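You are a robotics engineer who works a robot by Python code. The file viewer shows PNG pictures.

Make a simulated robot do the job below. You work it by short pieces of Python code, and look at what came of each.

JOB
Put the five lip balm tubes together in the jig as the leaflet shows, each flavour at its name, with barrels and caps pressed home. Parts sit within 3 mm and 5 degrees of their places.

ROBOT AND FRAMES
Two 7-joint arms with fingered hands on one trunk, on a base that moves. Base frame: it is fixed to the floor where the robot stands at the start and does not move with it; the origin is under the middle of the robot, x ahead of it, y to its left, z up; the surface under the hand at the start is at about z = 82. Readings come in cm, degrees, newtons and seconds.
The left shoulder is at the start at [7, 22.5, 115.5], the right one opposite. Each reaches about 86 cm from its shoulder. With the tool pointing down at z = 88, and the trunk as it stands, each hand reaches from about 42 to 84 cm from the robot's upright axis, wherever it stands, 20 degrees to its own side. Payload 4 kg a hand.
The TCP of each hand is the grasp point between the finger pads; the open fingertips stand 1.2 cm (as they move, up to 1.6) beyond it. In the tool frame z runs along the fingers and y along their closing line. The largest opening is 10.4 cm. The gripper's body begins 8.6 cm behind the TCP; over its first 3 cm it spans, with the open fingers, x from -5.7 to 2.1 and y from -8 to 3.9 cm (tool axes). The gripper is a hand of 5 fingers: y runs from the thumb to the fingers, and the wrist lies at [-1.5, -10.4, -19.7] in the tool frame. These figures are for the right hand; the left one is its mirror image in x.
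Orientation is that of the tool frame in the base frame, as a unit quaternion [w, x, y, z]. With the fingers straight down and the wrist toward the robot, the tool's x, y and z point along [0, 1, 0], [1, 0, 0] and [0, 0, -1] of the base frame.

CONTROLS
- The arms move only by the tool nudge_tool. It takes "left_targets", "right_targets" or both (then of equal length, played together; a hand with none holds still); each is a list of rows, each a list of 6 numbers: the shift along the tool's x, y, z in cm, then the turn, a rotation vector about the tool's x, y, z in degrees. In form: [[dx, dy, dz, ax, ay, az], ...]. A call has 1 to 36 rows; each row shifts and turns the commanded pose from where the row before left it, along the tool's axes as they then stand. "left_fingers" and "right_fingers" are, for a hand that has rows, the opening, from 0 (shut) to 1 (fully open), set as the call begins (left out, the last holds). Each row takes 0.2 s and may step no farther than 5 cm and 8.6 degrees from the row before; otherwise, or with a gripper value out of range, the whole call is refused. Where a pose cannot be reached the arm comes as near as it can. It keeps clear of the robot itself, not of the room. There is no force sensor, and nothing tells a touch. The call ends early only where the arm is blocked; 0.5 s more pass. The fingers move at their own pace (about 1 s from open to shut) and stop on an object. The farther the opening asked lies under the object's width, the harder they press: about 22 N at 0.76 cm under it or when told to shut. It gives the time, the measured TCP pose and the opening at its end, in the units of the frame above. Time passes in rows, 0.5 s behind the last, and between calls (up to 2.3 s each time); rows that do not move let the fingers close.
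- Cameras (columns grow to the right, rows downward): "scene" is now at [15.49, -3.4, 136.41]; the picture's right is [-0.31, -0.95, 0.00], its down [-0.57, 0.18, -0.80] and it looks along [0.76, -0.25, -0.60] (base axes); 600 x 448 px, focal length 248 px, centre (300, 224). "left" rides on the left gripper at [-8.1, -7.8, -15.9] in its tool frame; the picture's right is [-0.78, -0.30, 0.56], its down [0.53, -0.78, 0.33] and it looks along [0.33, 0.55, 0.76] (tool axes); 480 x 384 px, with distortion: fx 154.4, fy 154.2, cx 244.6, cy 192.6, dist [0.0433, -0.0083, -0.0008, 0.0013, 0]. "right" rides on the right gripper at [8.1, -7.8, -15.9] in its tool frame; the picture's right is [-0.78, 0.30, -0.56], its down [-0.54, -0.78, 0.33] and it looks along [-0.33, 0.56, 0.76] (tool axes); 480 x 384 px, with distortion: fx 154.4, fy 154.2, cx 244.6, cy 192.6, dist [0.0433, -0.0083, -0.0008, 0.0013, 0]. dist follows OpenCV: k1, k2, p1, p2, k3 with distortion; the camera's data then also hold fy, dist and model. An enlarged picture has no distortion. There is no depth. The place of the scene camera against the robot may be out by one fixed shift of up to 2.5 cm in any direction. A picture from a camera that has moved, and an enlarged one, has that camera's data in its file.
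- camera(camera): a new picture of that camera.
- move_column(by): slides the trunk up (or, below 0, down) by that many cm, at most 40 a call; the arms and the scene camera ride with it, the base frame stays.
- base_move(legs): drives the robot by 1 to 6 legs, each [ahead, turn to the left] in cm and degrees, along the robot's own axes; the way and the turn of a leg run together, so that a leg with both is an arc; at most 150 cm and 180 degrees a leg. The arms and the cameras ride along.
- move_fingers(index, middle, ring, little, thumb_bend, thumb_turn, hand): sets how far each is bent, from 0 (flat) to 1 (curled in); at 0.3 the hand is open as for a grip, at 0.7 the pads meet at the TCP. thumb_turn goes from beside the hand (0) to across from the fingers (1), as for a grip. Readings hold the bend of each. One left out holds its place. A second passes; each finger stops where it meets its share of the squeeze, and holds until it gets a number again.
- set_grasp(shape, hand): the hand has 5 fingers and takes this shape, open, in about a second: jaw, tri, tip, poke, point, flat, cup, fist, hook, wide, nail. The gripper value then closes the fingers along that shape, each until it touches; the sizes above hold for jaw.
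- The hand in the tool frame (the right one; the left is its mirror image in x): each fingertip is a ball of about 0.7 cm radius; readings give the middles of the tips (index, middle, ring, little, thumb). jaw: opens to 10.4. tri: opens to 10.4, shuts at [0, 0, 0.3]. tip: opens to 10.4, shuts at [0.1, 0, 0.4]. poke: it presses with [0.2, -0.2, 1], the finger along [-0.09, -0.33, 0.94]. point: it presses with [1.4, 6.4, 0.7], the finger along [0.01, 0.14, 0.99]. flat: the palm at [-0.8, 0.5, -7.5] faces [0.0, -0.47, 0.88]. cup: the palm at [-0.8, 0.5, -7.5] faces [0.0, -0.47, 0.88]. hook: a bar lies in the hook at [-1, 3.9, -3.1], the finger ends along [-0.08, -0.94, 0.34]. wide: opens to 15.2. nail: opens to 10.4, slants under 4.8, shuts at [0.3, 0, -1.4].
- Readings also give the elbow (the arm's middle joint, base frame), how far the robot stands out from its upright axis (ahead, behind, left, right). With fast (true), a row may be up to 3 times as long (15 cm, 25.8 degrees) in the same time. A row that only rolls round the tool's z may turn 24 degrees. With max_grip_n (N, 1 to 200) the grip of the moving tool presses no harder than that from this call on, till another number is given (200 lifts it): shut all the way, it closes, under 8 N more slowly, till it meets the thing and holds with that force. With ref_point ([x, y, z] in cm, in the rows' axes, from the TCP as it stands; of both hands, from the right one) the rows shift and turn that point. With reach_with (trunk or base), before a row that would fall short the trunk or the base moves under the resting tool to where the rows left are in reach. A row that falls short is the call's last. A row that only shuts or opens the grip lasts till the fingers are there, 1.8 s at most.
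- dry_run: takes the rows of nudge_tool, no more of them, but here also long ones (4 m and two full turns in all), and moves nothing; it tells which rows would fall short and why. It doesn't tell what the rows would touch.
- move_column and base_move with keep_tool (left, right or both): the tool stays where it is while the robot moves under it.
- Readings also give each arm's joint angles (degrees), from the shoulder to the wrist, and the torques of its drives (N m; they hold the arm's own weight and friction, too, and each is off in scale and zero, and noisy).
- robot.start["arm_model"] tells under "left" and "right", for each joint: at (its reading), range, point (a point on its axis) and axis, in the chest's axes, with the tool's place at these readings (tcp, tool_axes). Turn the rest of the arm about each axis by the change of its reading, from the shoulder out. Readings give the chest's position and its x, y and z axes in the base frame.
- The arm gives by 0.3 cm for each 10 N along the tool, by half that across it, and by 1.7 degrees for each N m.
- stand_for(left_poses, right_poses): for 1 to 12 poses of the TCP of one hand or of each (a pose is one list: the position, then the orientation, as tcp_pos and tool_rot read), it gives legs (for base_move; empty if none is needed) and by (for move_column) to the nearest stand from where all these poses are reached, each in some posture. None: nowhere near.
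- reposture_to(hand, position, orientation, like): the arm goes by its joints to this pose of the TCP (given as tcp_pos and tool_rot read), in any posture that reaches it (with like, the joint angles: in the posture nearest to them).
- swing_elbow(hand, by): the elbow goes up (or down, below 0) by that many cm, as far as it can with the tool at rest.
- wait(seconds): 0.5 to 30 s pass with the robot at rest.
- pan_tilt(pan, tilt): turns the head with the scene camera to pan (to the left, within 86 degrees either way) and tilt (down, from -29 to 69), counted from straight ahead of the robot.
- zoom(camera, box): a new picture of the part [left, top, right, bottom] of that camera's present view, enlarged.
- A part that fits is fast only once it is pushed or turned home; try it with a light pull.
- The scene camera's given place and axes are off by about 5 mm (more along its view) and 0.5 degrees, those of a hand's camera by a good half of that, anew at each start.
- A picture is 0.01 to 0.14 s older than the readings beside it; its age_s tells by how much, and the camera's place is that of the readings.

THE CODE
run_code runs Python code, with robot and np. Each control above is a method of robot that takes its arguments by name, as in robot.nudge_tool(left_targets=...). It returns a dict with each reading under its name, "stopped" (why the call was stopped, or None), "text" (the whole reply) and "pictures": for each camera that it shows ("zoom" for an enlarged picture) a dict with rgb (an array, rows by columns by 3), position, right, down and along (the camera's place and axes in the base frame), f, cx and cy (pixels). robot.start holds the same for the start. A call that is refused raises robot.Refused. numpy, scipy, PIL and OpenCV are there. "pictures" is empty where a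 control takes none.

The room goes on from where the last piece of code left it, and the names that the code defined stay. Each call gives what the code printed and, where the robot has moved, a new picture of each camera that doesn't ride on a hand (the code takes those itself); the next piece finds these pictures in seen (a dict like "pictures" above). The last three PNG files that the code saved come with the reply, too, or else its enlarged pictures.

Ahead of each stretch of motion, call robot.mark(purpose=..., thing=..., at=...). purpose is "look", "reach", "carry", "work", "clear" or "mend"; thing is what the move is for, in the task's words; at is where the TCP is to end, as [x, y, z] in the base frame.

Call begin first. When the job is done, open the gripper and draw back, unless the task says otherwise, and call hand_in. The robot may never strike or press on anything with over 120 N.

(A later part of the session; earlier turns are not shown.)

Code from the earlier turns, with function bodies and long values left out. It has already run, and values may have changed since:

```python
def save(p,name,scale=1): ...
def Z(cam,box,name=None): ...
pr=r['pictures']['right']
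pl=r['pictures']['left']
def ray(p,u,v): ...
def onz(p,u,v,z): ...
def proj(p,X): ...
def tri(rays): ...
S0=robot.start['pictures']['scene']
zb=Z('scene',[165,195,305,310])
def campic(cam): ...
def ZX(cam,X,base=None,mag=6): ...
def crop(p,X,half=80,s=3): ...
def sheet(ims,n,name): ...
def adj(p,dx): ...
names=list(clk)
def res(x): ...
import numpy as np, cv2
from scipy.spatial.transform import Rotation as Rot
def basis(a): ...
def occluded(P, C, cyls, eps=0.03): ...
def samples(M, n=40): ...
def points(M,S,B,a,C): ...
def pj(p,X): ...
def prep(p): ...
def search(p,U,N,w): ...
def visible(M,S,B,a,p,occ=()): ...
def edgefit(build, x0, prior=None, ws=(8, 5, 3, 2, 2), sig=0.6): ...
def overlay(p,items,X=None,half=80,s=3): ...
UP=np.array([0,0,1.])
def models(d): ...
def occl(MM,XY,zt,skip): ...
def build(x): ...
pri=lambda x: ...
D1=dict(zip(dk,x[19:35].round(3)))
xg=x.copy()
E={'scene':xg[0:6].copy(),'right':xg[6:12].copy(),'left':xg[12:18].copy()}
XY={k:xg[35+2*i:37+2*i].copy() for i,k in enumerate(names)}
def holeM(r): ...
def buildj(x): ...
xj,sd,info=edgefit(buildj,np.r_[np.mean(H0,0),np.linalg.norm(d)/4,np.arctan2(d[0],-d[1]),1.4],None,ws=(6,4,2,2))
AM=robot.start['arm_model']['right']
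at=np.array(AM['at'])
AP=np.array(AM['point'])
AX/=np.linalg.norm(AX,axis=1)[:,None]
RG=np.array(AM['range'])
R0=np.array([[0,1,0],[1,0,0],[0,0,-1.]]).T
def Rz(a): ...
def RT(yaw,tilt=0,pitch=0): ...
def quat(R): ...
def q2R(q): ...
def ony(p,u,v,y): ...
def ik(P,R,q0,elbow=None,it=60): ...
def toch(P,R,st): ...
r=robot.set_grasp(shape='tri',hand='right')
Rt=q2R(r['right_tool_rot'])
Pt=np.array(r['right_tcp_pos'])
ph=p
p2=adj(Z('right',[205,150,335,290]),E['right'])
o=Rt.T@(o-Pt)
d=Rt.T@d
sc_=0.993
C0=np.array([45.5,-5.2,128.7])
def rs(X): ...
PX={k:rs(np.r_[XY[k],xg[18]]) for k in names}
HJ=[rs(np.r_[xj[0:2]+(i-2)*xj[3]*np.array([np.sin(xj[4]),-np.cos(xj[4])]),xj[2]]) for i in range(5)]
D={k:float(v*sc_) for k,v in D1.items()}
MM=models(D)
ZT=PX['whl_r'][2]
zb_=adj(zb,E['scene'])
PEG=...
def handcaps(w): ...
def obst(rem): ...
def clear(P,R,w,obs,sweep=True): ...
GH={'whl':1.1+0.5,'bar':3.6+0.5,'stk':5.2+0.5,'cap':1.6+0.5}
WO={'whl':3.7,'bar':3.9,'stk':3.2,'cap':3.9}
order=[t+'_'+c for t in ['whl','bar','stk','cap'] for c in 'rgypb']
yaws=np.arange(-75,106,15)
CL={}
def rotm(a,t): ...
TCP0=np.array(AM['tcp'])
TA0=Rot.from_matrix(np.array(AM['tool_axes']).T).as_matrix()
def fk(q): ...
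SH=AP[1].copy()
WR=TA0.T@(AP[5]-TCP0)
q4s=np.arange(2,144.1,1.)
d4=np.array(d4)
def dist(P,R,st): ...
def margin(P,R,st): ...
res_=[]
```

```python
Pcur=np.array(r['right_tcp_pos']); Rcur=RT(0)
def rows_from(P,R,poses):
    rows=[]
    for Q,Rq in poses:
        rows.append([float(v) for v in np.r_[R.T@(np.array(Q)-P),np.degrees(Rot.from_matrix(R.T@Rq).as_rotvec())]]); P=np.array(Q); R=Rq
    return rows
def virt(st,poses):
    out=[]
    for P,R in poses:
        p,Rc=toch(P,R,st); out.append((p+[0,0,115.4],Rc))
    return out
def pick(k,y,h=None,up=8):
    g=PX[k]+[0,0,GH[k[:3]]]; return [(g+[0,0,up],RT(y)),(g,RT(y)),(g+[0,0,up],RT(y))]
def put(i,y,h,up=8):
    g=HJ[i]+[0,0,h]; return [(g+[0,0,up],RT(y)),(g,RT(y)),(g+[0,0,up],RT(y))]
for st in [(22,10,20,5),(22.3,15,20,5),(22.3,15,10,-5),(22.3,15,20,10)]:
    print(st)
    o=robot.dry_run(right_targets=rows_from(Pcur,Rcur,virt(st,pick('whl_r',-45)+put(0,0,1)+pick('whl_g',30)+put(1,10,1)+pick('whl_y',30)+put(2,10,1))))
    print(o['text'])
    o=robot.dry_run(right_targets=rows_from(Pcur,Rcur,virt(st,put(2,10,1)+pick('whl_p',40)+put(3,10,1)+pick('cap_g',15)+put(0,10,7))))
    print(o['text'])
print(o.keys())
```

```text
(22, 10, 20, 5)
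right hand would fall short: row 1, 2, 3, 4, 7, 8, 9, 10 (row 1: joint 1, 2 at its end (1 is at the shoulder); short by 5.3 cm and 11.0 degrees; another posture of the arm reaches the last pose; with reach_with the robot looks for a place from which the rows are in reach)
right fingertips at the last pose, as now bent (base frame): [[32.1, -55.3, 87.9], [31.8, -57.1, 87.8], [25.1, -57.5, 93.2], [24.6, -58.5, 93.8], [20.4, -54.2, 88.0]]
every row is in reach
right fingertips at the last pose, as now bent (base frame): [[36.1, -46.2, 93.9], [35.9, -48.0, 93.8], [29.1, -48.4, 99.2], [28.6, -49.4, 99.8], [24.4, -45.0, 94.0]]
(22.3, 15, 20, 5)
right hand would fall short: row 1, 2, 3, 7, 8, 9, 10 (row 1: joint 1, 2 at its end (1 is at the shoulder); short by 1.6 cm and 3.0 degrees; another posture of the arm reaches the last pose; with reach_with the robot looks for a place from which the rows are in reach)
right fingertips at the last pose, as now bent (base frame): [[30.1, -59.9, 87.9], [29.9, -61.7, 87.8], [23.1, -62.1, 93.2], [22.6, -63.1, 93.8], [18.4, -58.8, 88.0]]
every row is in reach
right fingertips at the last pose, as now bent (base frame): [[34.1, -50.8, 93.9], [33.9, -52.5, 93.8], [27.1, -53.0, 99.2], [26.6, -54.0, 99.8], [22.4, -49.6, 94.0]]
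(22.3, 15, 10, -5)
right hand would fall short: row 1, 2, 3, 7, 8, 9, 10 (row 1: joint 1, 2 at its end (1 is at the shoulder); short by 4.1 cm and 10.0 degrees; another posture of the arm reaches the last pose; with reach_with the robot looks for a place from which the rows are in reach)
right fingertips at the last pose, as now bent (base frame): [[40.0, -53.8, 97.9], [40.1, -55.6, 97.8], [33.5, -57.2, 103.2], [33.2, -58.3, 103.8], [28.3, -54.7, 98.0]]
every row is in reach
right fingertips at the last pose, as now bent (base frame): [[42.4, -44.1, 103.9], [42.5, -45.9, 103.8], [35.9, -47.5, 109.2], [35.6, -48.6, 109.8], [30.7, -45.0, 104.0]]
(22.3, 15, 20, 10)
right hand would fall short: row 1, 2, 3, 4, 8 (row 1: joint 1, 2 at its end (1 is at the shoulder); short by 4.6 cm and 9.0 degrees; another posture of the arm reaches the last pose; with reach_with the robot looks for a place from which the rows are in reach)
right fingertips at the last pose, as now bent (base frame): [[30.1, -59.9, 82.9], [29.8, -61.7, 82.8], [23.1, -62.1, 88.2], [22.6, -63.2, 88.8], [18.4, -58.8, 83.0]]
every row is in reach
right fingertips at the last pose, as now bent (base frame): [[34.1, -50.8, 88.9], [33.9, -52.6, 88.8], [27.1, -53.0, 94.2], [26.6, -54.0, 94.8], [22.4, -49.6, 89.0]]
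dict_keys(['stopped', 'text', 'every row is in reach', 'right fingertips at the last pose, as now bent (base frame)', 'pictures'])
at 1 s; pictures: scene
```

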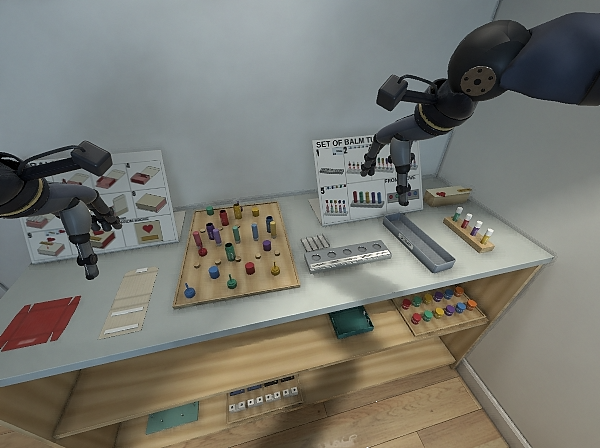

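```python
def jac(q):
    p,Rq,pts,axs=fk(q); return p,Rq,pts,np.vstack([np.cross(axs,p-pts).T,axs.T*20])
def solve(q,P,R,it=4):
    for _ in range(it):
        p,Rq,pts,J=jac(q); e=np.r_[P-p,Rot.from_matrix(R@Rq.T).as_rotvec()*20]
        dq=J.T@np.linalg.solve(J@J.T+0.05*np.eye(6),e); dq*=min(1,0.3/max(abs(dq).max(),1e-9)); q=q+np.degrees(dq)
    return q
def sweep(P,R,st,n=16):
    Pc,Rc=toch(P,R,st); q0=solve(np.array([30,40,-30,100,40,-70,40.]),Pc,Rc,25); out=[]
    for sg in (1,-1):
        q=q0.copy(); last=None
        for i in range(n):
            p,Rq,pts,J=jac(q); v=np.linalg.svd(J)[2][-1]
            if last is None: v=v*sg*np.sign(v[4])
            elif v@last<0: v=-v
            last=v; m=np.minimum(q-RG[:,0],RG[:,1]-q)
            if np.linalg.norm(p-Pc)<0.2 and q[1]<80 and pts[3][1]<-26: out.append((round(m.min(),1),q.round(0),pts[3].round(0)))
            q=solve(q+v*12,Pc,Rc,2)
    return sorted(out,key=lambda o:-o[0])
for st in [(22,10,20,5),(22.3,15,20,5),(22.3,15,20,10),(22.3,15,15,0),(22.6,20,20,5),(22.6,20,30,10),(22,10,0,5),(22.6,20,0,5),(22.6,20,10,5)]:
    print(st,'far',round(dist(PX['whl_p']+[0,0,1.6],RT(40),st),1),round(dist(PX['cap_g']+[0,0,2],RT(15),st),1))
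    for n,P,y in [('whl_r',PX['whl_r']+[0,0,1.6],-45),('whl_r hi',PX['whl_r']+[0,0,9],-45),('whl_g hi',PX['whl_g']+[0,0,7],40),('whl_y hi',PX['whl_y']+[0,0,7],30),('j0 hi',HJ[0]+[0,0,14],10)]:
        s_=sweep(P,RT(y),st); print('   ',n,round(dist(P,RT(y),st),1),s_[0] if s_ else None)
```

```text
(22, 10, 20, 5) far 59.7 59.6
    whl_r 46.0 (np.float64(24.4), array([  88.,   28., -117.,   95.,   60.,  -91.,  141.]), array([ 37., -36.,  -2.]))
    whl_r hi 44.0 (np.float64(24.2), array([ 101.,   28., -121.,  101.,   70.,  -91.,  140.]), array([ 37., -36.,   5.]))
    whl_g hi 23.9 (np.float64(0.4), array([  6.,  65., -27., 144.,  36., -70.,  41.]), array([ 10., -52., -15.]))
    whl_y hi 24.7 None
    j0 hi 26.5 (np.float64(5.6), array([-44.,  44.,  63., 138.,  64., -83.,  14.]), array([ -8., -47., -17.]))
(22.3, 15, 20, 5) far 59.9 58.6
    whl_r 43.3 (np.float64(24.4), array([  88.,   36., -116.,  102.,   56.,  -91.,  140.]), array([ 35., -41.,  -2.]))
    whl_r hi 41.1 (np.float64(23.7), array([ 102.,   37., -121.,  108.,   66.,  -91.,  139.]), array([ 34., -41.,   5.]))
    whl_g hi 23.5 (np.float64(-0.4), array([-25.,  79.,  -1., 144.,  39., -54.,  43.]), array([  6., -55.,  -6.]))
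    whl_y hi 26.5 None
    j0 hi 29.9 (np.float64(12.2), array([-46.,  41.,  70., 132.,  70., -81.,   4.]), array([-10., -46., -17.]))
(22.3, 15, 20, 10) far 61.4 60.1
    whl_r 45.4 (np.float64(28.6), array([  82.,   34., -118.,   97.,   52.,  -86.,  141.]), array([ 35., -39.,  -5.]))
    whl_r hi 42.4 (np.float64(23.9), array([  96.,   35., -123.,  104.,   61.,  -88.,  141.]), array([ 35., -40.,   2.]))
    whl_g hi 26.2 (np.float64(4.8), array([-16.,  77., -19., 139.,  28., -49.,  45.]), array([  7., -54.,  -8.]))
    whl_y hi 28.9 None
    j0 hi 30.7 (np.float64(13.9), array([-47.,  37.,  62., 130.,  64., -75.,   1.]), array([-11., -44., -18.]))
(22.3, 15, 15, 0) far 60.2 59.2
    whl_r 43.6 (np.float64(23.4), array([ 100.,   27., -124.,  101.,   66.,  -86.,  139.]), array([ 37., -36.,   4.]))
    whl_r hi 42.3 (np.float64(24.1), array([ 108.,   30., -121.,  105.,   73.,  -91.,  134.]), array([ 35., -37.,   8.]))
    whl_g hi 23.2 (np.float64(-0.9), array([  9.,  73., -18., 145.,  52., -68.,  35.]), array([ 10., -54., -10.]))
    whl_y hi 25.8 None
    j0 hi 30.2 (np.float64(12.8), array([-31.,  51.,  64., 131.,  72., -93.,   9.]), array([ -2., -49., -17.]))
(22.6, 20, 20, 5) far 60.5 57.9
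    whl_r 41.0 (np.float64(25.0), array([  87.,   45., -116.,  108.,   51.,  -90.,  137.]), array([ 31., -45.,  -2.]))
    whl_r hi 38.6 (np.float64(23.5), array([ 102.,   46., -121.,  113.,   61.,  -92.,  136.]), array([ 31., -45.,   4.]))
    whl_g hi 24.1 None
    whl_y hi 29.1 None
    j0 hi 33.6 (np.float64(20.0), array([-40.,  39.,  73., 124.,  71., -88.,  -8.]), array([ -8., -45., -19.]))
(22.6, 20, 30, 10) far 59.9 56.6
    whl_r 39.9 (np.float64(26.8), array([  81.,   57., -120.,  110.,   45.,  -86.,  144.]), array([ 26., -49.,  -4.]))
    whl_r hi 36.5 (np.float64(21.6), array([  90.,   62., -117.,  118.,   51.,  -93.,  139.]), array([ 24., -51.,  -1.]))
    whl_g hi 25.4 None
    whl_y hi 31.2 (np.float64(14.9), array([-46.,  16.,  58., 129.,  65., -72., -28.]), array([-15., -33., -23.]))
    j0 hi 35.1 (np.float64(23.1), array([-43.,  22.,  82., 121.,  69., -85., -20.]), array([-13., -37., -22.]))
(22, 10, 0, 5) far 66.7 67.3
    whl_r 53.7 None
    whl_r hi 51.9 None
    whl_g hi 31.1 (np.float64(14.7), array([ 31.,  37., -47., 129.,  38., -81.,  24.]), array([ 22., -41., -23.]))
    whl_y hi 30.4 (np.float64(13.3), array([ 20.,  57., -32., 131.,  47., -69.,  23.]), array([ 15., -50., -17.]))
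    j0 hi 30.5 (np.float64(13.5), array([  4.,  75.,  -2., 130.,  61., -70.,  32.]), array([ 10., -54.,  -9.]))
(22.6, 20, 0, 5) far 66.7 65.1
    whl_r 48.6 (np.float64(30.8), array([  88.,   16., -116.,   89.,   56.,  -84.,  128.]), array([ 39., -30.,  -2.]))
    whl_r hi 46.6 (np.float64(27.0), array([ 101.,   16., -120.,   94.,   67.,  -83.,  128.]), array([ 39., -30.,   5.]))
    whl_g hi 29.9 (np.float64(12.3), array([ 22.,  56., -35., 132.,  51., -68.,  15.]), array([ 16., -49., -17.]))
    whl_y hi 32.7 (np.float64(18.1), array([  3.,  78., -19., 126.,  64., -49.,  12.]), array([  9., -55.,  -8.]))
    j0 hi 35.6 None
(22.6, 20, 10, 5) far 63.3 61.4
    whl_r 44.7 (np.float64(26.8), array([  90.,   29., -120.,   99.,   56.,  -85.,  135.]), array([ 37., -37.,  -1.]))
    whl_r hi 42.6 (np.float64(25.2), array([  99.,   32., -117.,  104.,   63.,  -90.,  131.]), array([ 36., -38.,   4.]))
    whl_g hi 26.6 (np.float64(5.8), array([  1.,  75., -21., 138.,  50., -54.,  27.]), array([  9., -54.,  -9.]))
    whl_y hi 30.4 None
    j0 hi 34.1 (np.float64(20.9), array([-36.,  53.,  57., 123.,  70., -79.,   1.]), array([ -3., -50., -16.]))
at 1 s; pictures: none, as the robot has not moved
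```

```python
robot.mark(purpose='reach',thing='cherry twist base',at=[79.8,9.9,84.4])
r=robot.move_column(by=5); print(r['stopped'])
a_=np.degrees(np.arctan2(20,23)); L=np.hypot(23,20)
r=robot.base_move(legs=[[0,float(a_)],[float(L),0],[0,float(15-a_)]]); print(r['stopped'])
r=robot.pan_tilt(pan=-52,tilt=46); print(r['text'])
```

```text
None
None
time: 9.2
left_tcp_pos: [70.97, 52.85, 115.37]
left_tool_rot: [0.0, 0.609, 0.794, 0.0]
left_grip_width: 10.39
left_shape: jaw
left_bend: [0.3, 0.3, 0.3, 0.3, 0.3, 0.97]
left_fingertips: [[-0.57, 5.84, 0.29], [1.1, 5.83, 0.36], [2.7, 6.01, -0.07], [4.33, 5.71, -1.91], [-0.01, -5.97, 0.2]]
left_joint angles: [70.2, 32.4, -34.0, 109.1, 48.4, -115.1, 43.4]
left_joint torques: [13.46, 1.05, 5.24, 0.0, -0.68, 0.6, -0.04]
left_elbow: [45.51, 67.02, 112.27]
right_tcp_pos: [80.1, 4.87, 120.21]
right_tool_rot: [0.0, 0.608, 0.794, 0.001]
right_grip_width: 10.2
right_shape: tri
right_bend: [0.31, 0.3, 0.95, 0.96, 0.3, 0.97]
right_fingertips: [[0.87, 5.87, 0.3], [-0.85, 5.91, 0.42], [-2.52, -0.65, -5.48], [-3.68, -0.76, -6.2], [-0.05, -5.98, 0.17]]
right_joint angles: [-15.3, 129.6, 29.8, 109.8, 104.9, -56.1, 42.3]
right_joint torques: [8.93, 7.15, 6.52, -2.81, -0.28, 0.7, -0.16]
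right_elbow: [49.18, -21.76, 141.32]
trunk travel left (down, up): [-69.9, 24.1]
robot x, y, heading: [22.72, 20.43, 15.0]
stands out: [62.7, 27.0, 47.1, 55.4]
chest position: [22.83, 20.12, 120.44]
chest axes: [[0.9656, 0.2602, -0.0002], [-0.2602, 0.9656, 0.0], [0.0002, 0.0, 1.0]]
head pan, tilt: [-52.1, 46.1]
at 9 s; pictures: scene
```

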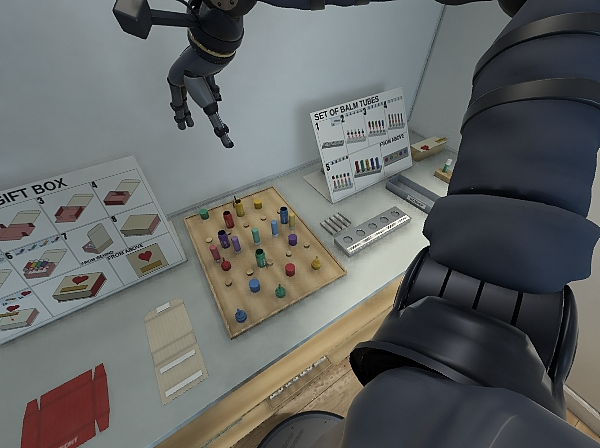

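```python
p=Z('scene',[310,85,420,200]); save(p,'a.png',2)
p=Z('scene',[340,100,410,150]); save(p,'b.png',2)
pr1=campic('right'); save(pr1,'c.png',2)
sc1=campic('scene'); print({k:(v if k!='rgb' else v.shape) for k,v in sc1.items()})
st1=r
```

```text
{'position': array([ 35.62,  15.33, 139.63]), 'right': array([-0.6016, -0.7988,  0.0001]), 'down': array([-0.5754,  0.4332, -0.6937]), 'along': array([ 0.5541, -0.4174, -0.7203]), 'f': 247.7, 'cx': 300.0, 'cy': 224.0, 'age_s': 0.021, 'rgb': (448, 600, 3)}
at 9 s; pictures: a.png, b.png, c.png
```

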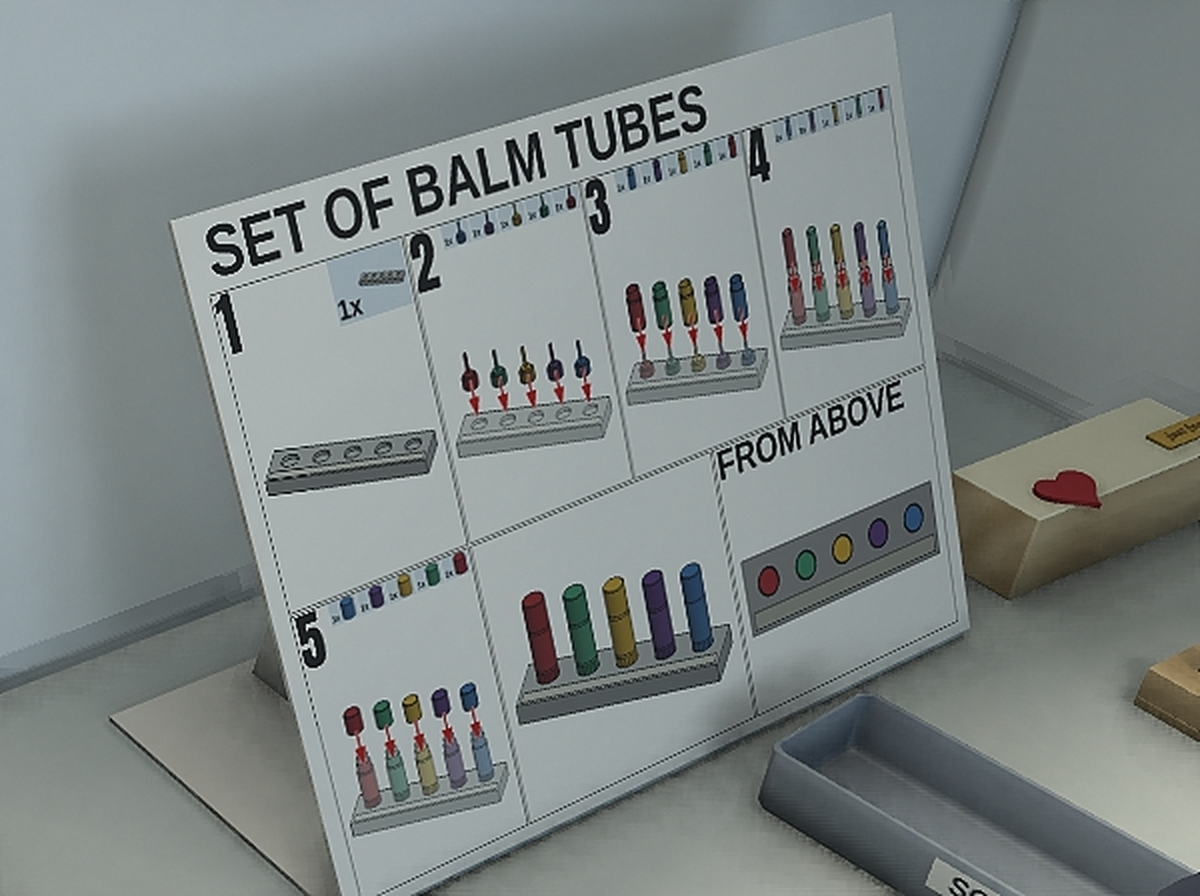

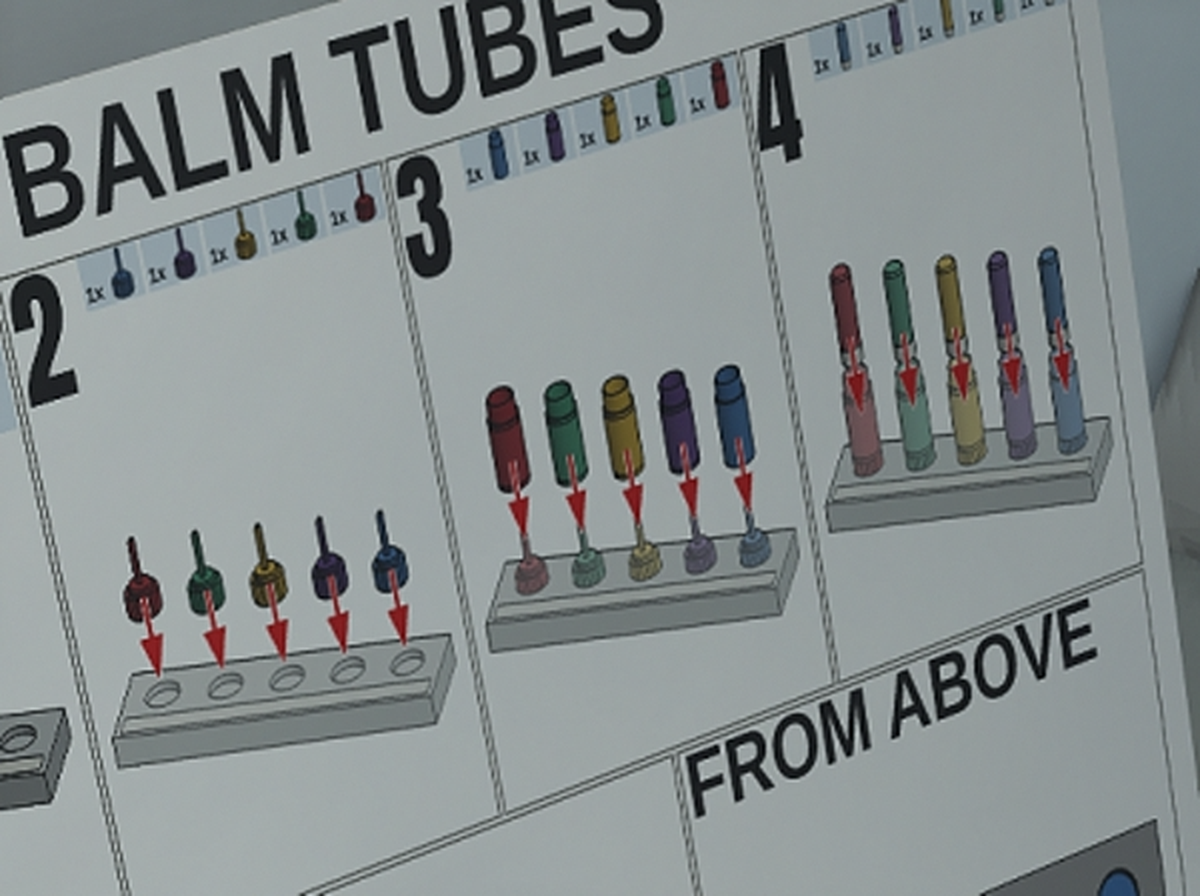

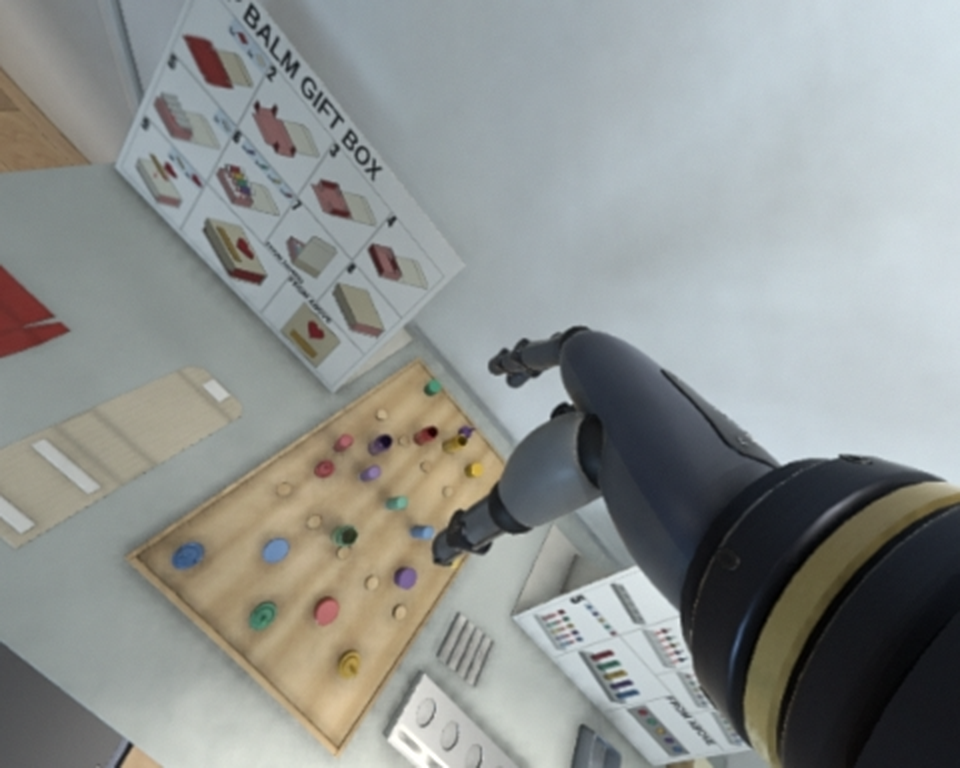

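```python
def cadj(p,dx):
    # correction in the camera's own axes
    A=np.c_[p['right'],p['down'],p['along']]
    u,_,vt=np.linalg.svd(A); A=u@vt
    q=dict(p); q['position']=np.array(p['position'])+A@dx[:3]
    A=A@Rot.from_rotvec(np.radians(dx[3:6])).as_matrix(); q['right'],q['down'],q['along']=A.T
    return q
def w2c(p,e):
    A=np.c_[p['right'],p['down'],p['along']]; return np.r_[A.T@e[:3],A.T@e[3:]]
Es=w2c(S0,E['scene']); Er=w2c(pr,E['right']); El=w2c(pl,E['left'])
V1={}
for cam,b,e in [('scene',sc1,Es),('right',pr1,Er)]:
    for k in names:
        if cam=='right' and k in('stk_y','bar_b'): continue
        V1[k,cam]=ZX(cam,PX[k]+[0,0,2.5],cadj(b,e)); prep(V1[k,cam])
    for i in range(5 if cam=='scene' else 2):
        V1['h%d'%i,cam]=ZX(cam,HJ[i],cadj(b,e)); prep(V1['h%d'%i,cam])
MM['hole']=holeM(1.373)
def item(k):
    return (MM['hole'],HJ[int(k[1])]) if k[0]=='h' else (MM[k[:3]],PX[k])
def occ_for(k,rem=None):
    o=[(np.r_[p,ZT],UP,0.95,0,0.9) for p in PEG]
    for j in (rem or names):
        if j!=k: o+=[(PX[j],UP,c[0]+0.15,c[1],c[2]+0.1) for c in MM[j[:3]]['cyl']]
    B=item(k)[1]
    return [c for c in o if np.hypot(*(c[0]-B)[:2])<11]
OC={k:occ_for(k) for k in names+['h%d'%i for i in range(5)]}
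def loc(views,e0,ws=(20,12,7,4,2,2)):
    def b(x):
        c=cadj(next(iter(views.values())),x); g={a:c[a] for a in ['position','right','down','along']}
        return [({**p,**g},*item(k),UP,OC[k]) for k,p in views.items()]
    x,sd,info=edgefit(b,e0,lambda x:(x-e0)/np.array([1,1,1,1,1,1.]),ws=ws)
    return x,sd,info,b(x)
E1={}
ims=[]
for cam,e in [('scene',Es),('right',Er)]:
    x,sd,info,B=loc({k:p for (k,c),p in V1.items() if c==cam},e); E1[cam]=x
    print(cam,e.round(2),x.round(2),sd.round(2),[i[1] for i in info])
    ims+=[overlay(o[0],[o[1:]],o[2]+[0,0,2],80,2) for o in B[1::5]][:5]
sheet(ims,5,'a.png')
```

```text
scene [-1.43 -1.34 -0.21 -0.59 -0.34  0.  ] [-1.61 -1.11 -0.49 -0.61 -0.31 -0.  ] [0.02 0.03 0.01 0.02 0.01 0.01] [0.23, 0.38, 0.25, 0.33, 0.18, 0.4, 0.35, 0.33, 0.31, 0.24, 0.3, 0.43, 0.29, 0.38, 0.29, 0.38, 0.38, 0.43, 0.32, 0.38, 0.35, 0.33, 0.25, 0.24, 0.26]
right [ 0.15  0.12  0.08 -0.    0.04  0.04] [-0.16 -0.19 -0.03 -0.23 -0.02 -0.03] [0.04 0.02 0.02 0.02 0.04 0.02] [0.3, 0.5, 0.37, 0.29, 0.23, 0.41, 0.78, 0.49, 0.5, 0.38, 0.35, 0.75, 0.56, 0.51, 0.38, 0.73, 0.59, 0.61, 0.5, 0.67]
at 9 s; pictures: a.png
```

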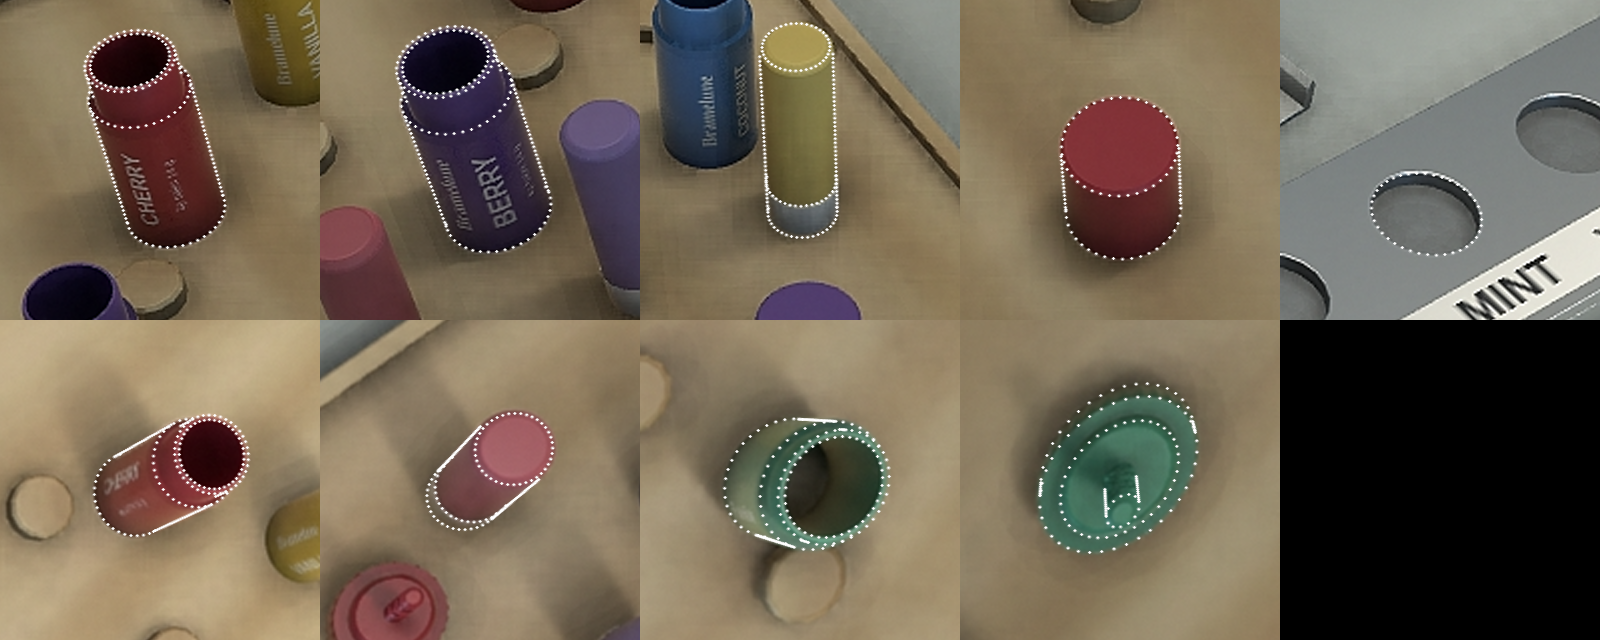

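```python
ST=(22.83,20.12,15.05,5.03)
def w_from_ch(p,st=None):
    st=st or ST
    return Rz(st[2])@p+[st[0],st[1],115.4+st[3]]
Ph=PX['whl_r']+[0,0,13]
sw=sweep(Ph,RT(-48),ST,n=22)
for s_ in sorted(sw,key=lambda o:o[1][0])[::2]: print(s_)
qs=np.array(st1['right_joint angles']); qe=sw[0][1]
print(qe)
for t in np.linspace(0,1,9):
    p,Rq,pts,_=fk(qs*(1-t)+qe*t); print(w_from_ch(p).round(0),(Rz(ST[2])@Rq[:,2]).round(2),w_from_ch(pts[3]).round(0))
P1=np.array(st1['right_tcp_pos']);R1=q2R(st1['right_tool_rot'])
print(robot.dry_run(right_targets=rows_from(P1,R1,[(Ph,RT(-48)),(Ph-[0,0,11.5],RT(-48))]))['text'])
```

```text
(np.float64(-12.7), array([  33.,    9.,  -19.,  110.,  -24., -128.,   59.]), array([ 27., -27., -26.]))
(np.float64(-15.6), array([  37.,   18.,  -27.,  110.,   -9., -131.,   72.]), array([ 28., -32., -24.]))
(np.float64(-15.8), array([  43.,   26.,  -36.,  110.,    6., -131.,   86.]), array([ 29., -36., -21.]))
(np.float64(-14.9), array([  46.,   29.,  -42.,  110.,   14., -130.,   92.]), array([ 29., -38., -19.]))
(np.float64(-11.5), array([  54.,   36.,  -53.,  110.,   27., -126.,  104.]), array([ 30., -40., -15.]))
(np.float64(-6.1), array([  64.,   40.,  -66.,  110.,   39., -121.,  113.]), array([ 31., -42., -11.]))
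(np.float64(0.7), array([  76.,   43.,  -81.,  110.,   49., -114.,  121.]), array([ 32., -44.,  -6.]))
(np.float64(8.5), array([  89.,   43.,  -97.,  110.,   58., -107.,  128.]), array([ 32., -44.,  -1.]))
(np.float64(17.4), array([ 101.,   41., -113.,  110.,   65.,  -98.,  133.]), array([ 33., -43.,   4.]))
(np.float64(19.1), array([ 113.,   35., -128.,  110.,   73.,  -87.,  137.]), array([ 33., -40.,  10.]))
(np.float64(5.0), array([ 122.,   27., -142.,  110.,   80.,  -75.,  140.]), array([ 33., -36.,  15.]))
(np.float64(-7.4), array([ 129.,   16., -154.,  110.,   88.,  -62.,  141.]), array([ 33., -31.,  19.]))
[ 107.   38. -120.  110.   69.  -93.  135.]
[ 80.   5. 120.] [ 0. -0. -1.] [ 49. -22. 141.]
[ 80.  -6. 118.] [-0.04  0.18 -0.98] [ 45. -27. 136.]
[ 79. -11. 112.] [-0.07  0.38 -0.92] [ 43. -31. 130.]
[ 78. -10. 104.] [-0.13  0.54 -0.83] [ 44. -31. 123.]
[77. -4. 99.] [-0.21  0.62 -0.76] [ 48. -30. 118.]
[77.  3. 95.] [-0.29  0.6  -0.75] [ 54. -27. 116.]
[76.  9. 93.] [-0.32  0.47 -0.82] [ 59. -22. 117.]
[76. 12. 93.] [-0.24  0.26 -0.93] [ 64. -17. 121.]
[80. 10. 96.] [ 0.  0. -1.] [ 66. -11. 127.]
right hand would fall short: row 2 (row 2: joint 1, 2 at its end (1 is at the shoulder); short by 10.2 cm and 0.0 degrees; another posture of the arm reaches the last pose; with reach_with the robot looks for a place from which the rows are in reach)
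right fingertips at the last pose, as now bent (base frame): [[84.3, 6.0, 84.0], [83.1, 4.7, 83.9], [77.5, 8.5, 89.8], [76.5, 7.8, 90.5], [75.8, 14.1, 84.1]]
at 9 s; pictures: scene
```

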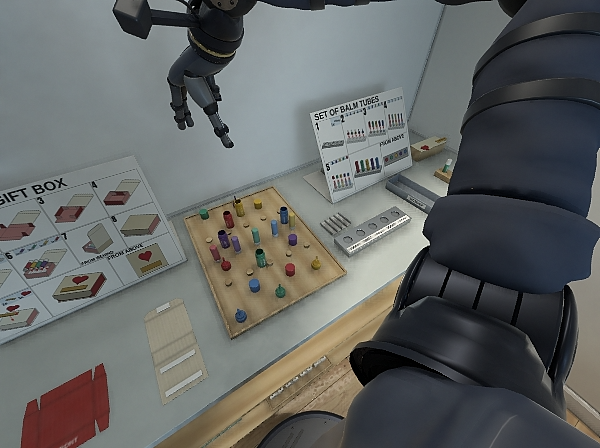

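```python
Ph=PX['whl_r']+[0,0,20]
sw=sweep(Ph,RT(-48),ST,n=22); qe=sw[0][1]; print(sw[0])
print(min(w_from_ch(fk(qs*(1-t)+qe*t)[0])[2] for t in np.linspace(0,1,20)))
robot.mark(purpose='reach',thing='cherry twist base',at=[79.8,9.9,84.4])
r=robot.reposture_to(hand='right',position=[float(v) for v in Ph],orientation=quat(RT(-48)),like=[float(v) for v in qe])
def show(r):
    R=q2R(r['right_tool_rot']); e=Rot.from_matrix(R@R0.T).as_euler('ZYX',degrees=True)
    print('t',r['time'],'stop',r['stopped'],'pos',r['right_tcp_pos'],'ypr',e.round(2),'w',r['right_grip_width'],'q',r['right_joint angles'],'chest',r['chest position'][2])
    print('   tips',r['right_fingertips'],'tq',r['right_joint torques'])
show(r)
save(campic('right'),'a.png',2)
```

```text
(np.float64(21.4), array([ 121.,   36., -126.,  110.,   80.,  -91.,  131.]), array([ 31., -41.,  13.]))
98.37757207940749
t 14.1 stop None pos [79.89, 9.82, 102.84] ypr [-47.91  -0.08   0.21] w 10.2 q [118.4, 38.0, -122.2, 110.4, 77.6, -93.5, 130.5] chest 120.55
   tips [[0.87, 5.87, 0.3], [-0.85, 5.91, 0.42], [-2.52, -0.65, -5.48], [-3.68, -0.76, -6.2], [-0.05, -5.98, 0.17]] tq [13.59, -2.01, 6.35, -0.74, -0.3, -0.43, -0.2]
at 14 s; pictures: scene, a.png
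```

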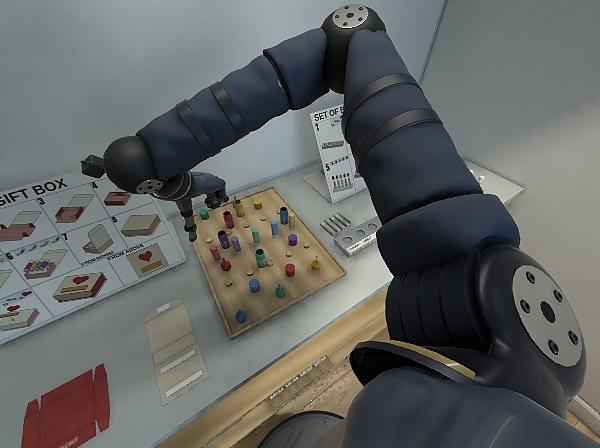

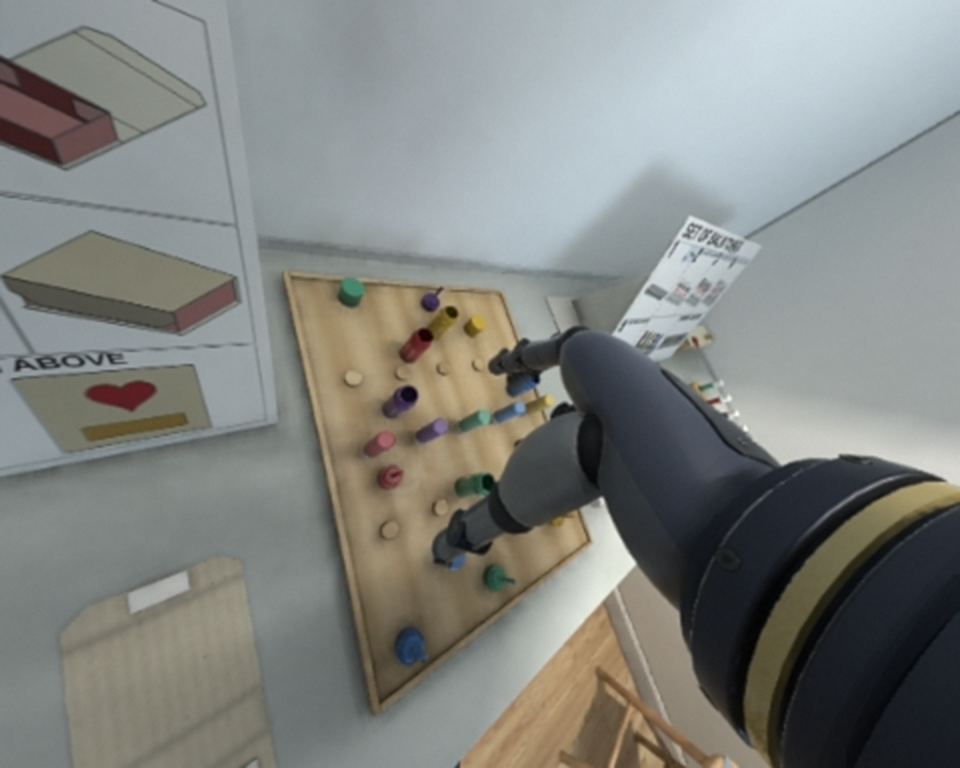

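```python
def handsph(r,grow=0.25):
    P=np.array(r['right_tcp_pos']);R=q2R(r['right_tool_rot']); t=np.array(r['right_fingertips'])
    w=(t[0,1]+t[1,1])/2-t[4,1]-1.4
    H=handcaps(w); H[:,3]+=grow
    H=np.vstack([H,[[0,2.5,-8.5,2],[-0.5,0,-10,2.8],[-1,-3,-12,3.5],[-1,-6,-14,4],[-3,1,-9,2.5]],np.c_[t,np.full(5,0.75+grow)]])
    return np.c_[P+H[:,:3]@R.T,H[:,3]]
rem=list(names)
CAL=[]
def locate(r,keys,e0,ws=(16,10,6,3,2),name='a.png'):
    b=campic('right'); sph=handsph(r); V={}
    for k in keys:
        X=item(k)[1]+[0,0,0 if k[0]=='h' else 2.3]
        u,v=proj(cadj(b,e0),X)[0]
        if not(10<u<470 and 10<v<374): continue
        d=np.linalg.norm(X-b['position'])
        p=ZX('right',X,cadj(b,e0),mag=6 if d>24 else 4.5); p['_sph']=sph; prep(p); V[k]=p
        OC[k]=occ_for(k,rem)
    x,sd,info,B=loc(V,e0,ws)
    c=cadj(next(iter(V.values())),x)
    rec=dict(P=np.array(r['right_tcp_pos']),R=q2R(r['right_tool_rot']),given={a:np.array(b[a]) for a in ['position','right','down','along']},C=c['position'],A=np.c_[c['right'],c['down'],c['along']],e=x,sd=sd,q=r['right_joint angles'])
    print('cam corr',x.round(2),sd.round(2),{k:i for k,i in zip(V,info)})
    if name: sheet([overlay(o[0],[o[1:]],o[2]+[0,0,0 if o[1] is MM['hole'] else 2.3],120,1.4) for o in B][:10],5,name)
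    return rec
for b,e,rr in [(pr1,E1['right'],st1)]:
    c=cadj(b,e); CAL.append(dict(P=np.array(rr['right_tcp_pos']),R=q2R(rr['right_tool_rot']),given={a:np.array(b[a]) for a in ['position','right','down','along']},C=c['position'],A=np.c_[c['right'],c['down'],c['along']],e=e,sd=np.full(6,0.03),q=rr['right_joint angles']))
rec=locate(r,['cap_g','whl_p','cap_y','bar_r','bar_p','stk_r','stk_p','whl_r','whl_g','whl_b'],E1['right']); CAL.append(rec)
P1=np.array(r['right_tcp_pos']);R1=q2R(r['right_tool_rot'])
print(robot.dry_run(right_targets=rows_from(P1,R1,pick('whl_r',-50)+put(0,0,1)+pick('whl_g',45)+put(1,10,1)+pick('whl_y',30)+put(2,10,1)))['text'])
```

```text
cam corr [-0.08  0.16 -0.09 -0.05 -0.01  0.18] [0.03 0.02 0.01 0.02 0.04 0.02] {'cap_g': (89, 0.42), 'whl_p': (148, 0.48), 'cap_y': (93, 0.32), 'bar_r': (187, 0.39), 'bar_p': (167, 0.58), 'stk_r': (160, 0.56), 'stk_p': (160, 0.32), 'whl_r': (138, 0.66), 'whl_g': (144, 0.48), 'whl_b': (130, 0.62)}
every row is in reach
right fingertips at the last pose, as now bent (base frame): [[70.9, -30.9, 93.0], [71.3, -32.7, 92.9], [65.1, -35.4, 98.8], [65.2, -36.6, 99.5], [59.4, -33.8, 93.1]]
at 14 s; pictures: scene, a.png
```

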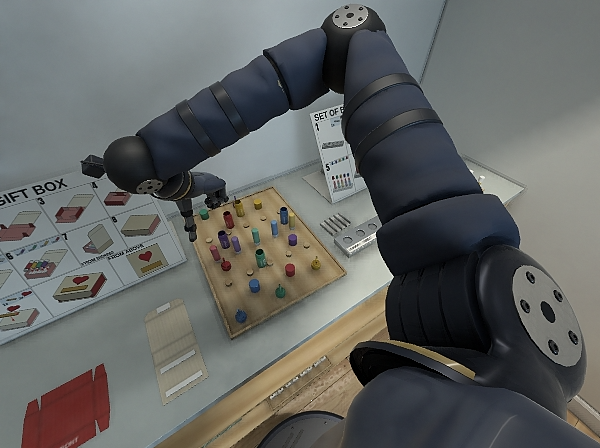

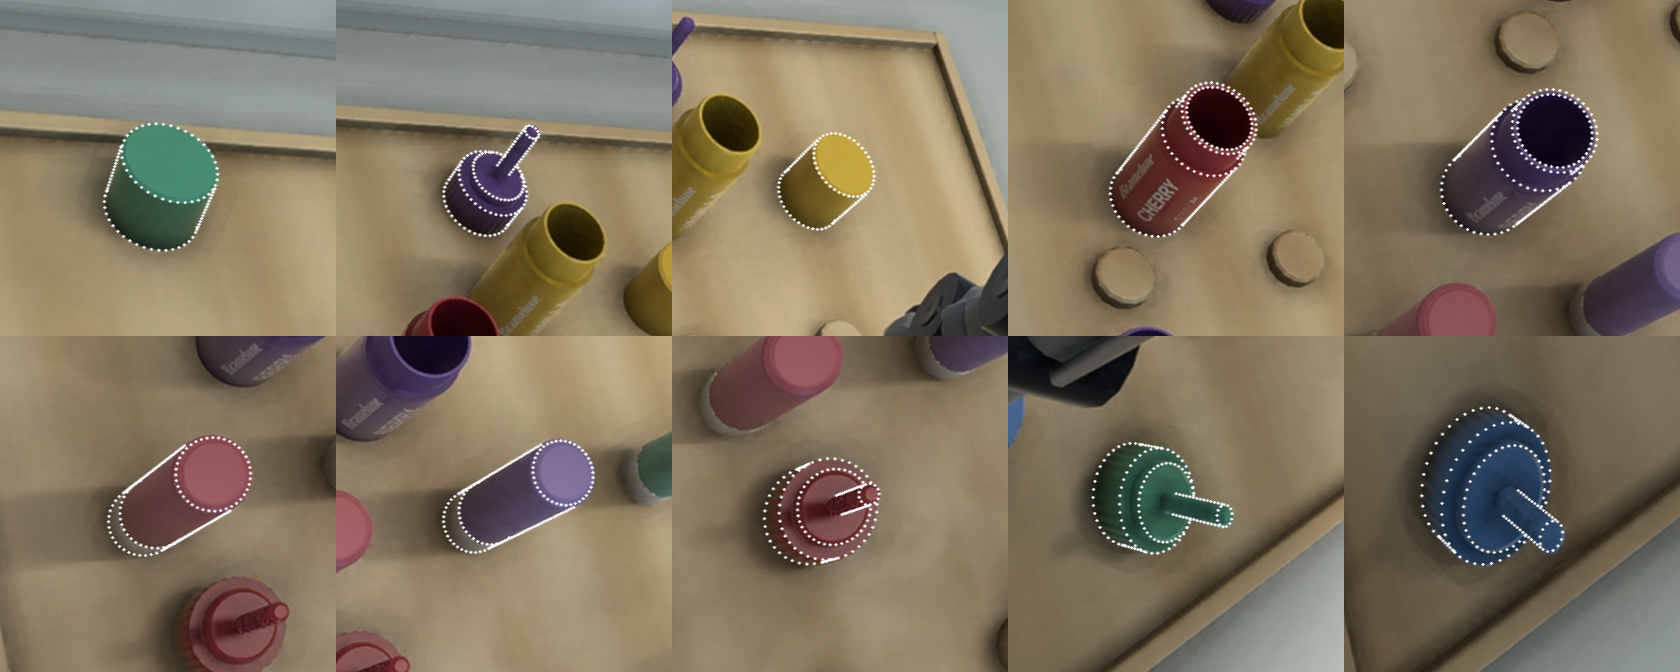

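```python
from scipy.spatial.transform import Slerp
CMD=[Ph.copy(),RT(-48)]
LAST=[r]
def plan(wps,vmax=4.4,wmax=7.5,acc=1.6,blend=3.0,vend=None):
    Ps=[CMD[0]]+[np.array(w[0],float) for w in wps]; Rs=[CMD[1]]+[w[1] for w in wps]
    Rr=Rot.from_matrix(np.array(Rs)); rv=(Rr*Rr[0].inv()).as_rotvec()
    # unwrap is not needed: turns stay under 180 degrees
    Xs=np.c_[np.array(Ps),np.degrees(rv)*vmax/wmax]
    pts=[Xs[0]]
    for i in range(1,len(Xs)-1):
        a,b,c=Xs[i-1],Xs[i],Xs[i+1]; bl=wps[i-1][2] if len(wps[i-1])>2 else blend
        la=max(np.linalg.norm((b-a)[:3]),1e-6); lc=max(np.linalg.norm((c-b)[:3]),1e-6)
        s=b+(a-b)*min(bl/la,0.5); e=b+(c-b)*min(bl/lc,0.5)
        for t in np.linspace(0,1,9): pts.append((1-t)**2*s+2*t*(1-t)*b+t*t*e)
    pts.append(Xs[-1]); pts=np.array(pts); dd=np.diff(pts,axis=0)
    s=np.r_[0,np.cumsum(np.maximum(np.linalg.norm(dd[:,:3],axis=1),np.linalg.norm(dd[:,3:],axis=1))+1e-9)]; L=s[-1]
    for n in range(1,200):
        k=np.arange(n); v=np.minimum(vmax,np.minimum(acc*(k+0.6),(vend or acc*0.6)+acc*(n-1-k)))
        if v.sum()>=L: break
    u=np.cumsum(v)/v.sum()*L
    Y=np.stack([np.interp(u,s,pts[:,j]) for j in range(6)],1)
    return [(y[:3],Rot.from_rotvec(np.radians(y[3:]*wmax/vmax)).as_matrix()@Rs[0]) for y in Y]
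def run(poses,w=None,grip=None,dry=True,quiet=False):
    rows=rows_from(CMD[0],CMD[1],poses); assert len(rows)<=36,len(rows)
    if dry:
        o=robot.dry_run(right_targets=rows)
        if 'every row is in reach' not in o['text']: raise RuntimeError(o['text'])
    kw={}
    if w is not None: kw['right_fingers']=float(np.clip(w/10.4,0,1))
    if grip is not None: kw['max_grip_n']=grip
    r=robot.nudge_tool(right_targets=rows,**kw)
    CMD[0]=np.array(poses[-1][0]); CMD[1]=poses[-1][1]; LAST[0]=r
    if not quiet:
        show(r); print('   rows',len(rows),'meas-cmd',(np.array(r['right_tcp_pos'])-CMD[0]).round(2),np.degrees(Rot.from_matrix(q2R(r['right_tool_rot'])@CMD[1].T).as_rotvec()).round(2))
    if r['stopped']: raise RuntimeError('stopped: '+str(r['stopped']))
    return r
def go(wps,w=None,grip=None,**kw): return run(plan(wps,**kw),w,grip)
r=go([(PX['whl_r']+[0,0,8.4],RT(-52))],w=3.7)
rec=locate(r,['cap_g','whl_p','cap_y','bar_r','bar_p','stk_r','stk_p','whl_r','whl_g','whl_b','cap_b'],CAL[-1]['e']); CAL.append(rec)
save(Z('right',[170,130,330,300]),'b.png',2)
```

```text
t 15.7 stop None pos [79.77, 9.86, 91.16] ypr [-52.08  -0.03  -0.25] w 3.63 q [103.3, 34.9, -124.4, 106.2, 68.3, -89.4, 140.9] chest 120.21
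   tips [[0.85, 2.52, 0.36], [-0.81, 2.61, 0.43], [-2.52, -0.65, -5.48], [-3.68, -0.76, -6.2], [0.03, -2.7, 0.31]] tq [14.56, -0.51, 6.23, 1.18, -0.24, -0.49, -0.16]
   rows 6 meas-cmd [-0.06  0.01 -0.07] [-0.18  0.18 -0.08]
cam corr [ 0.    0.15 -0.07 -0.11 -0.03  0.08] [0.01 0.01 0.   0.02 0.03 0.01] {'cap_g': (92, 0.59), 'whl_p': (143, 0.62), 'cap_y': (92, 0.4), 'bar_r': (188, 0.47), 'bar_p': (178, 0.48), 'stk_r': (149, 0.66), 'stk_p': (72, 0.65), 'whl_r': (132, 0.9), 'whl_g': (136, 0.97), 'whl_b': (125, 0.83), 'cap_b': (92, 0.55)}
at 16 s; pictures: scene, a.png, b.png
```

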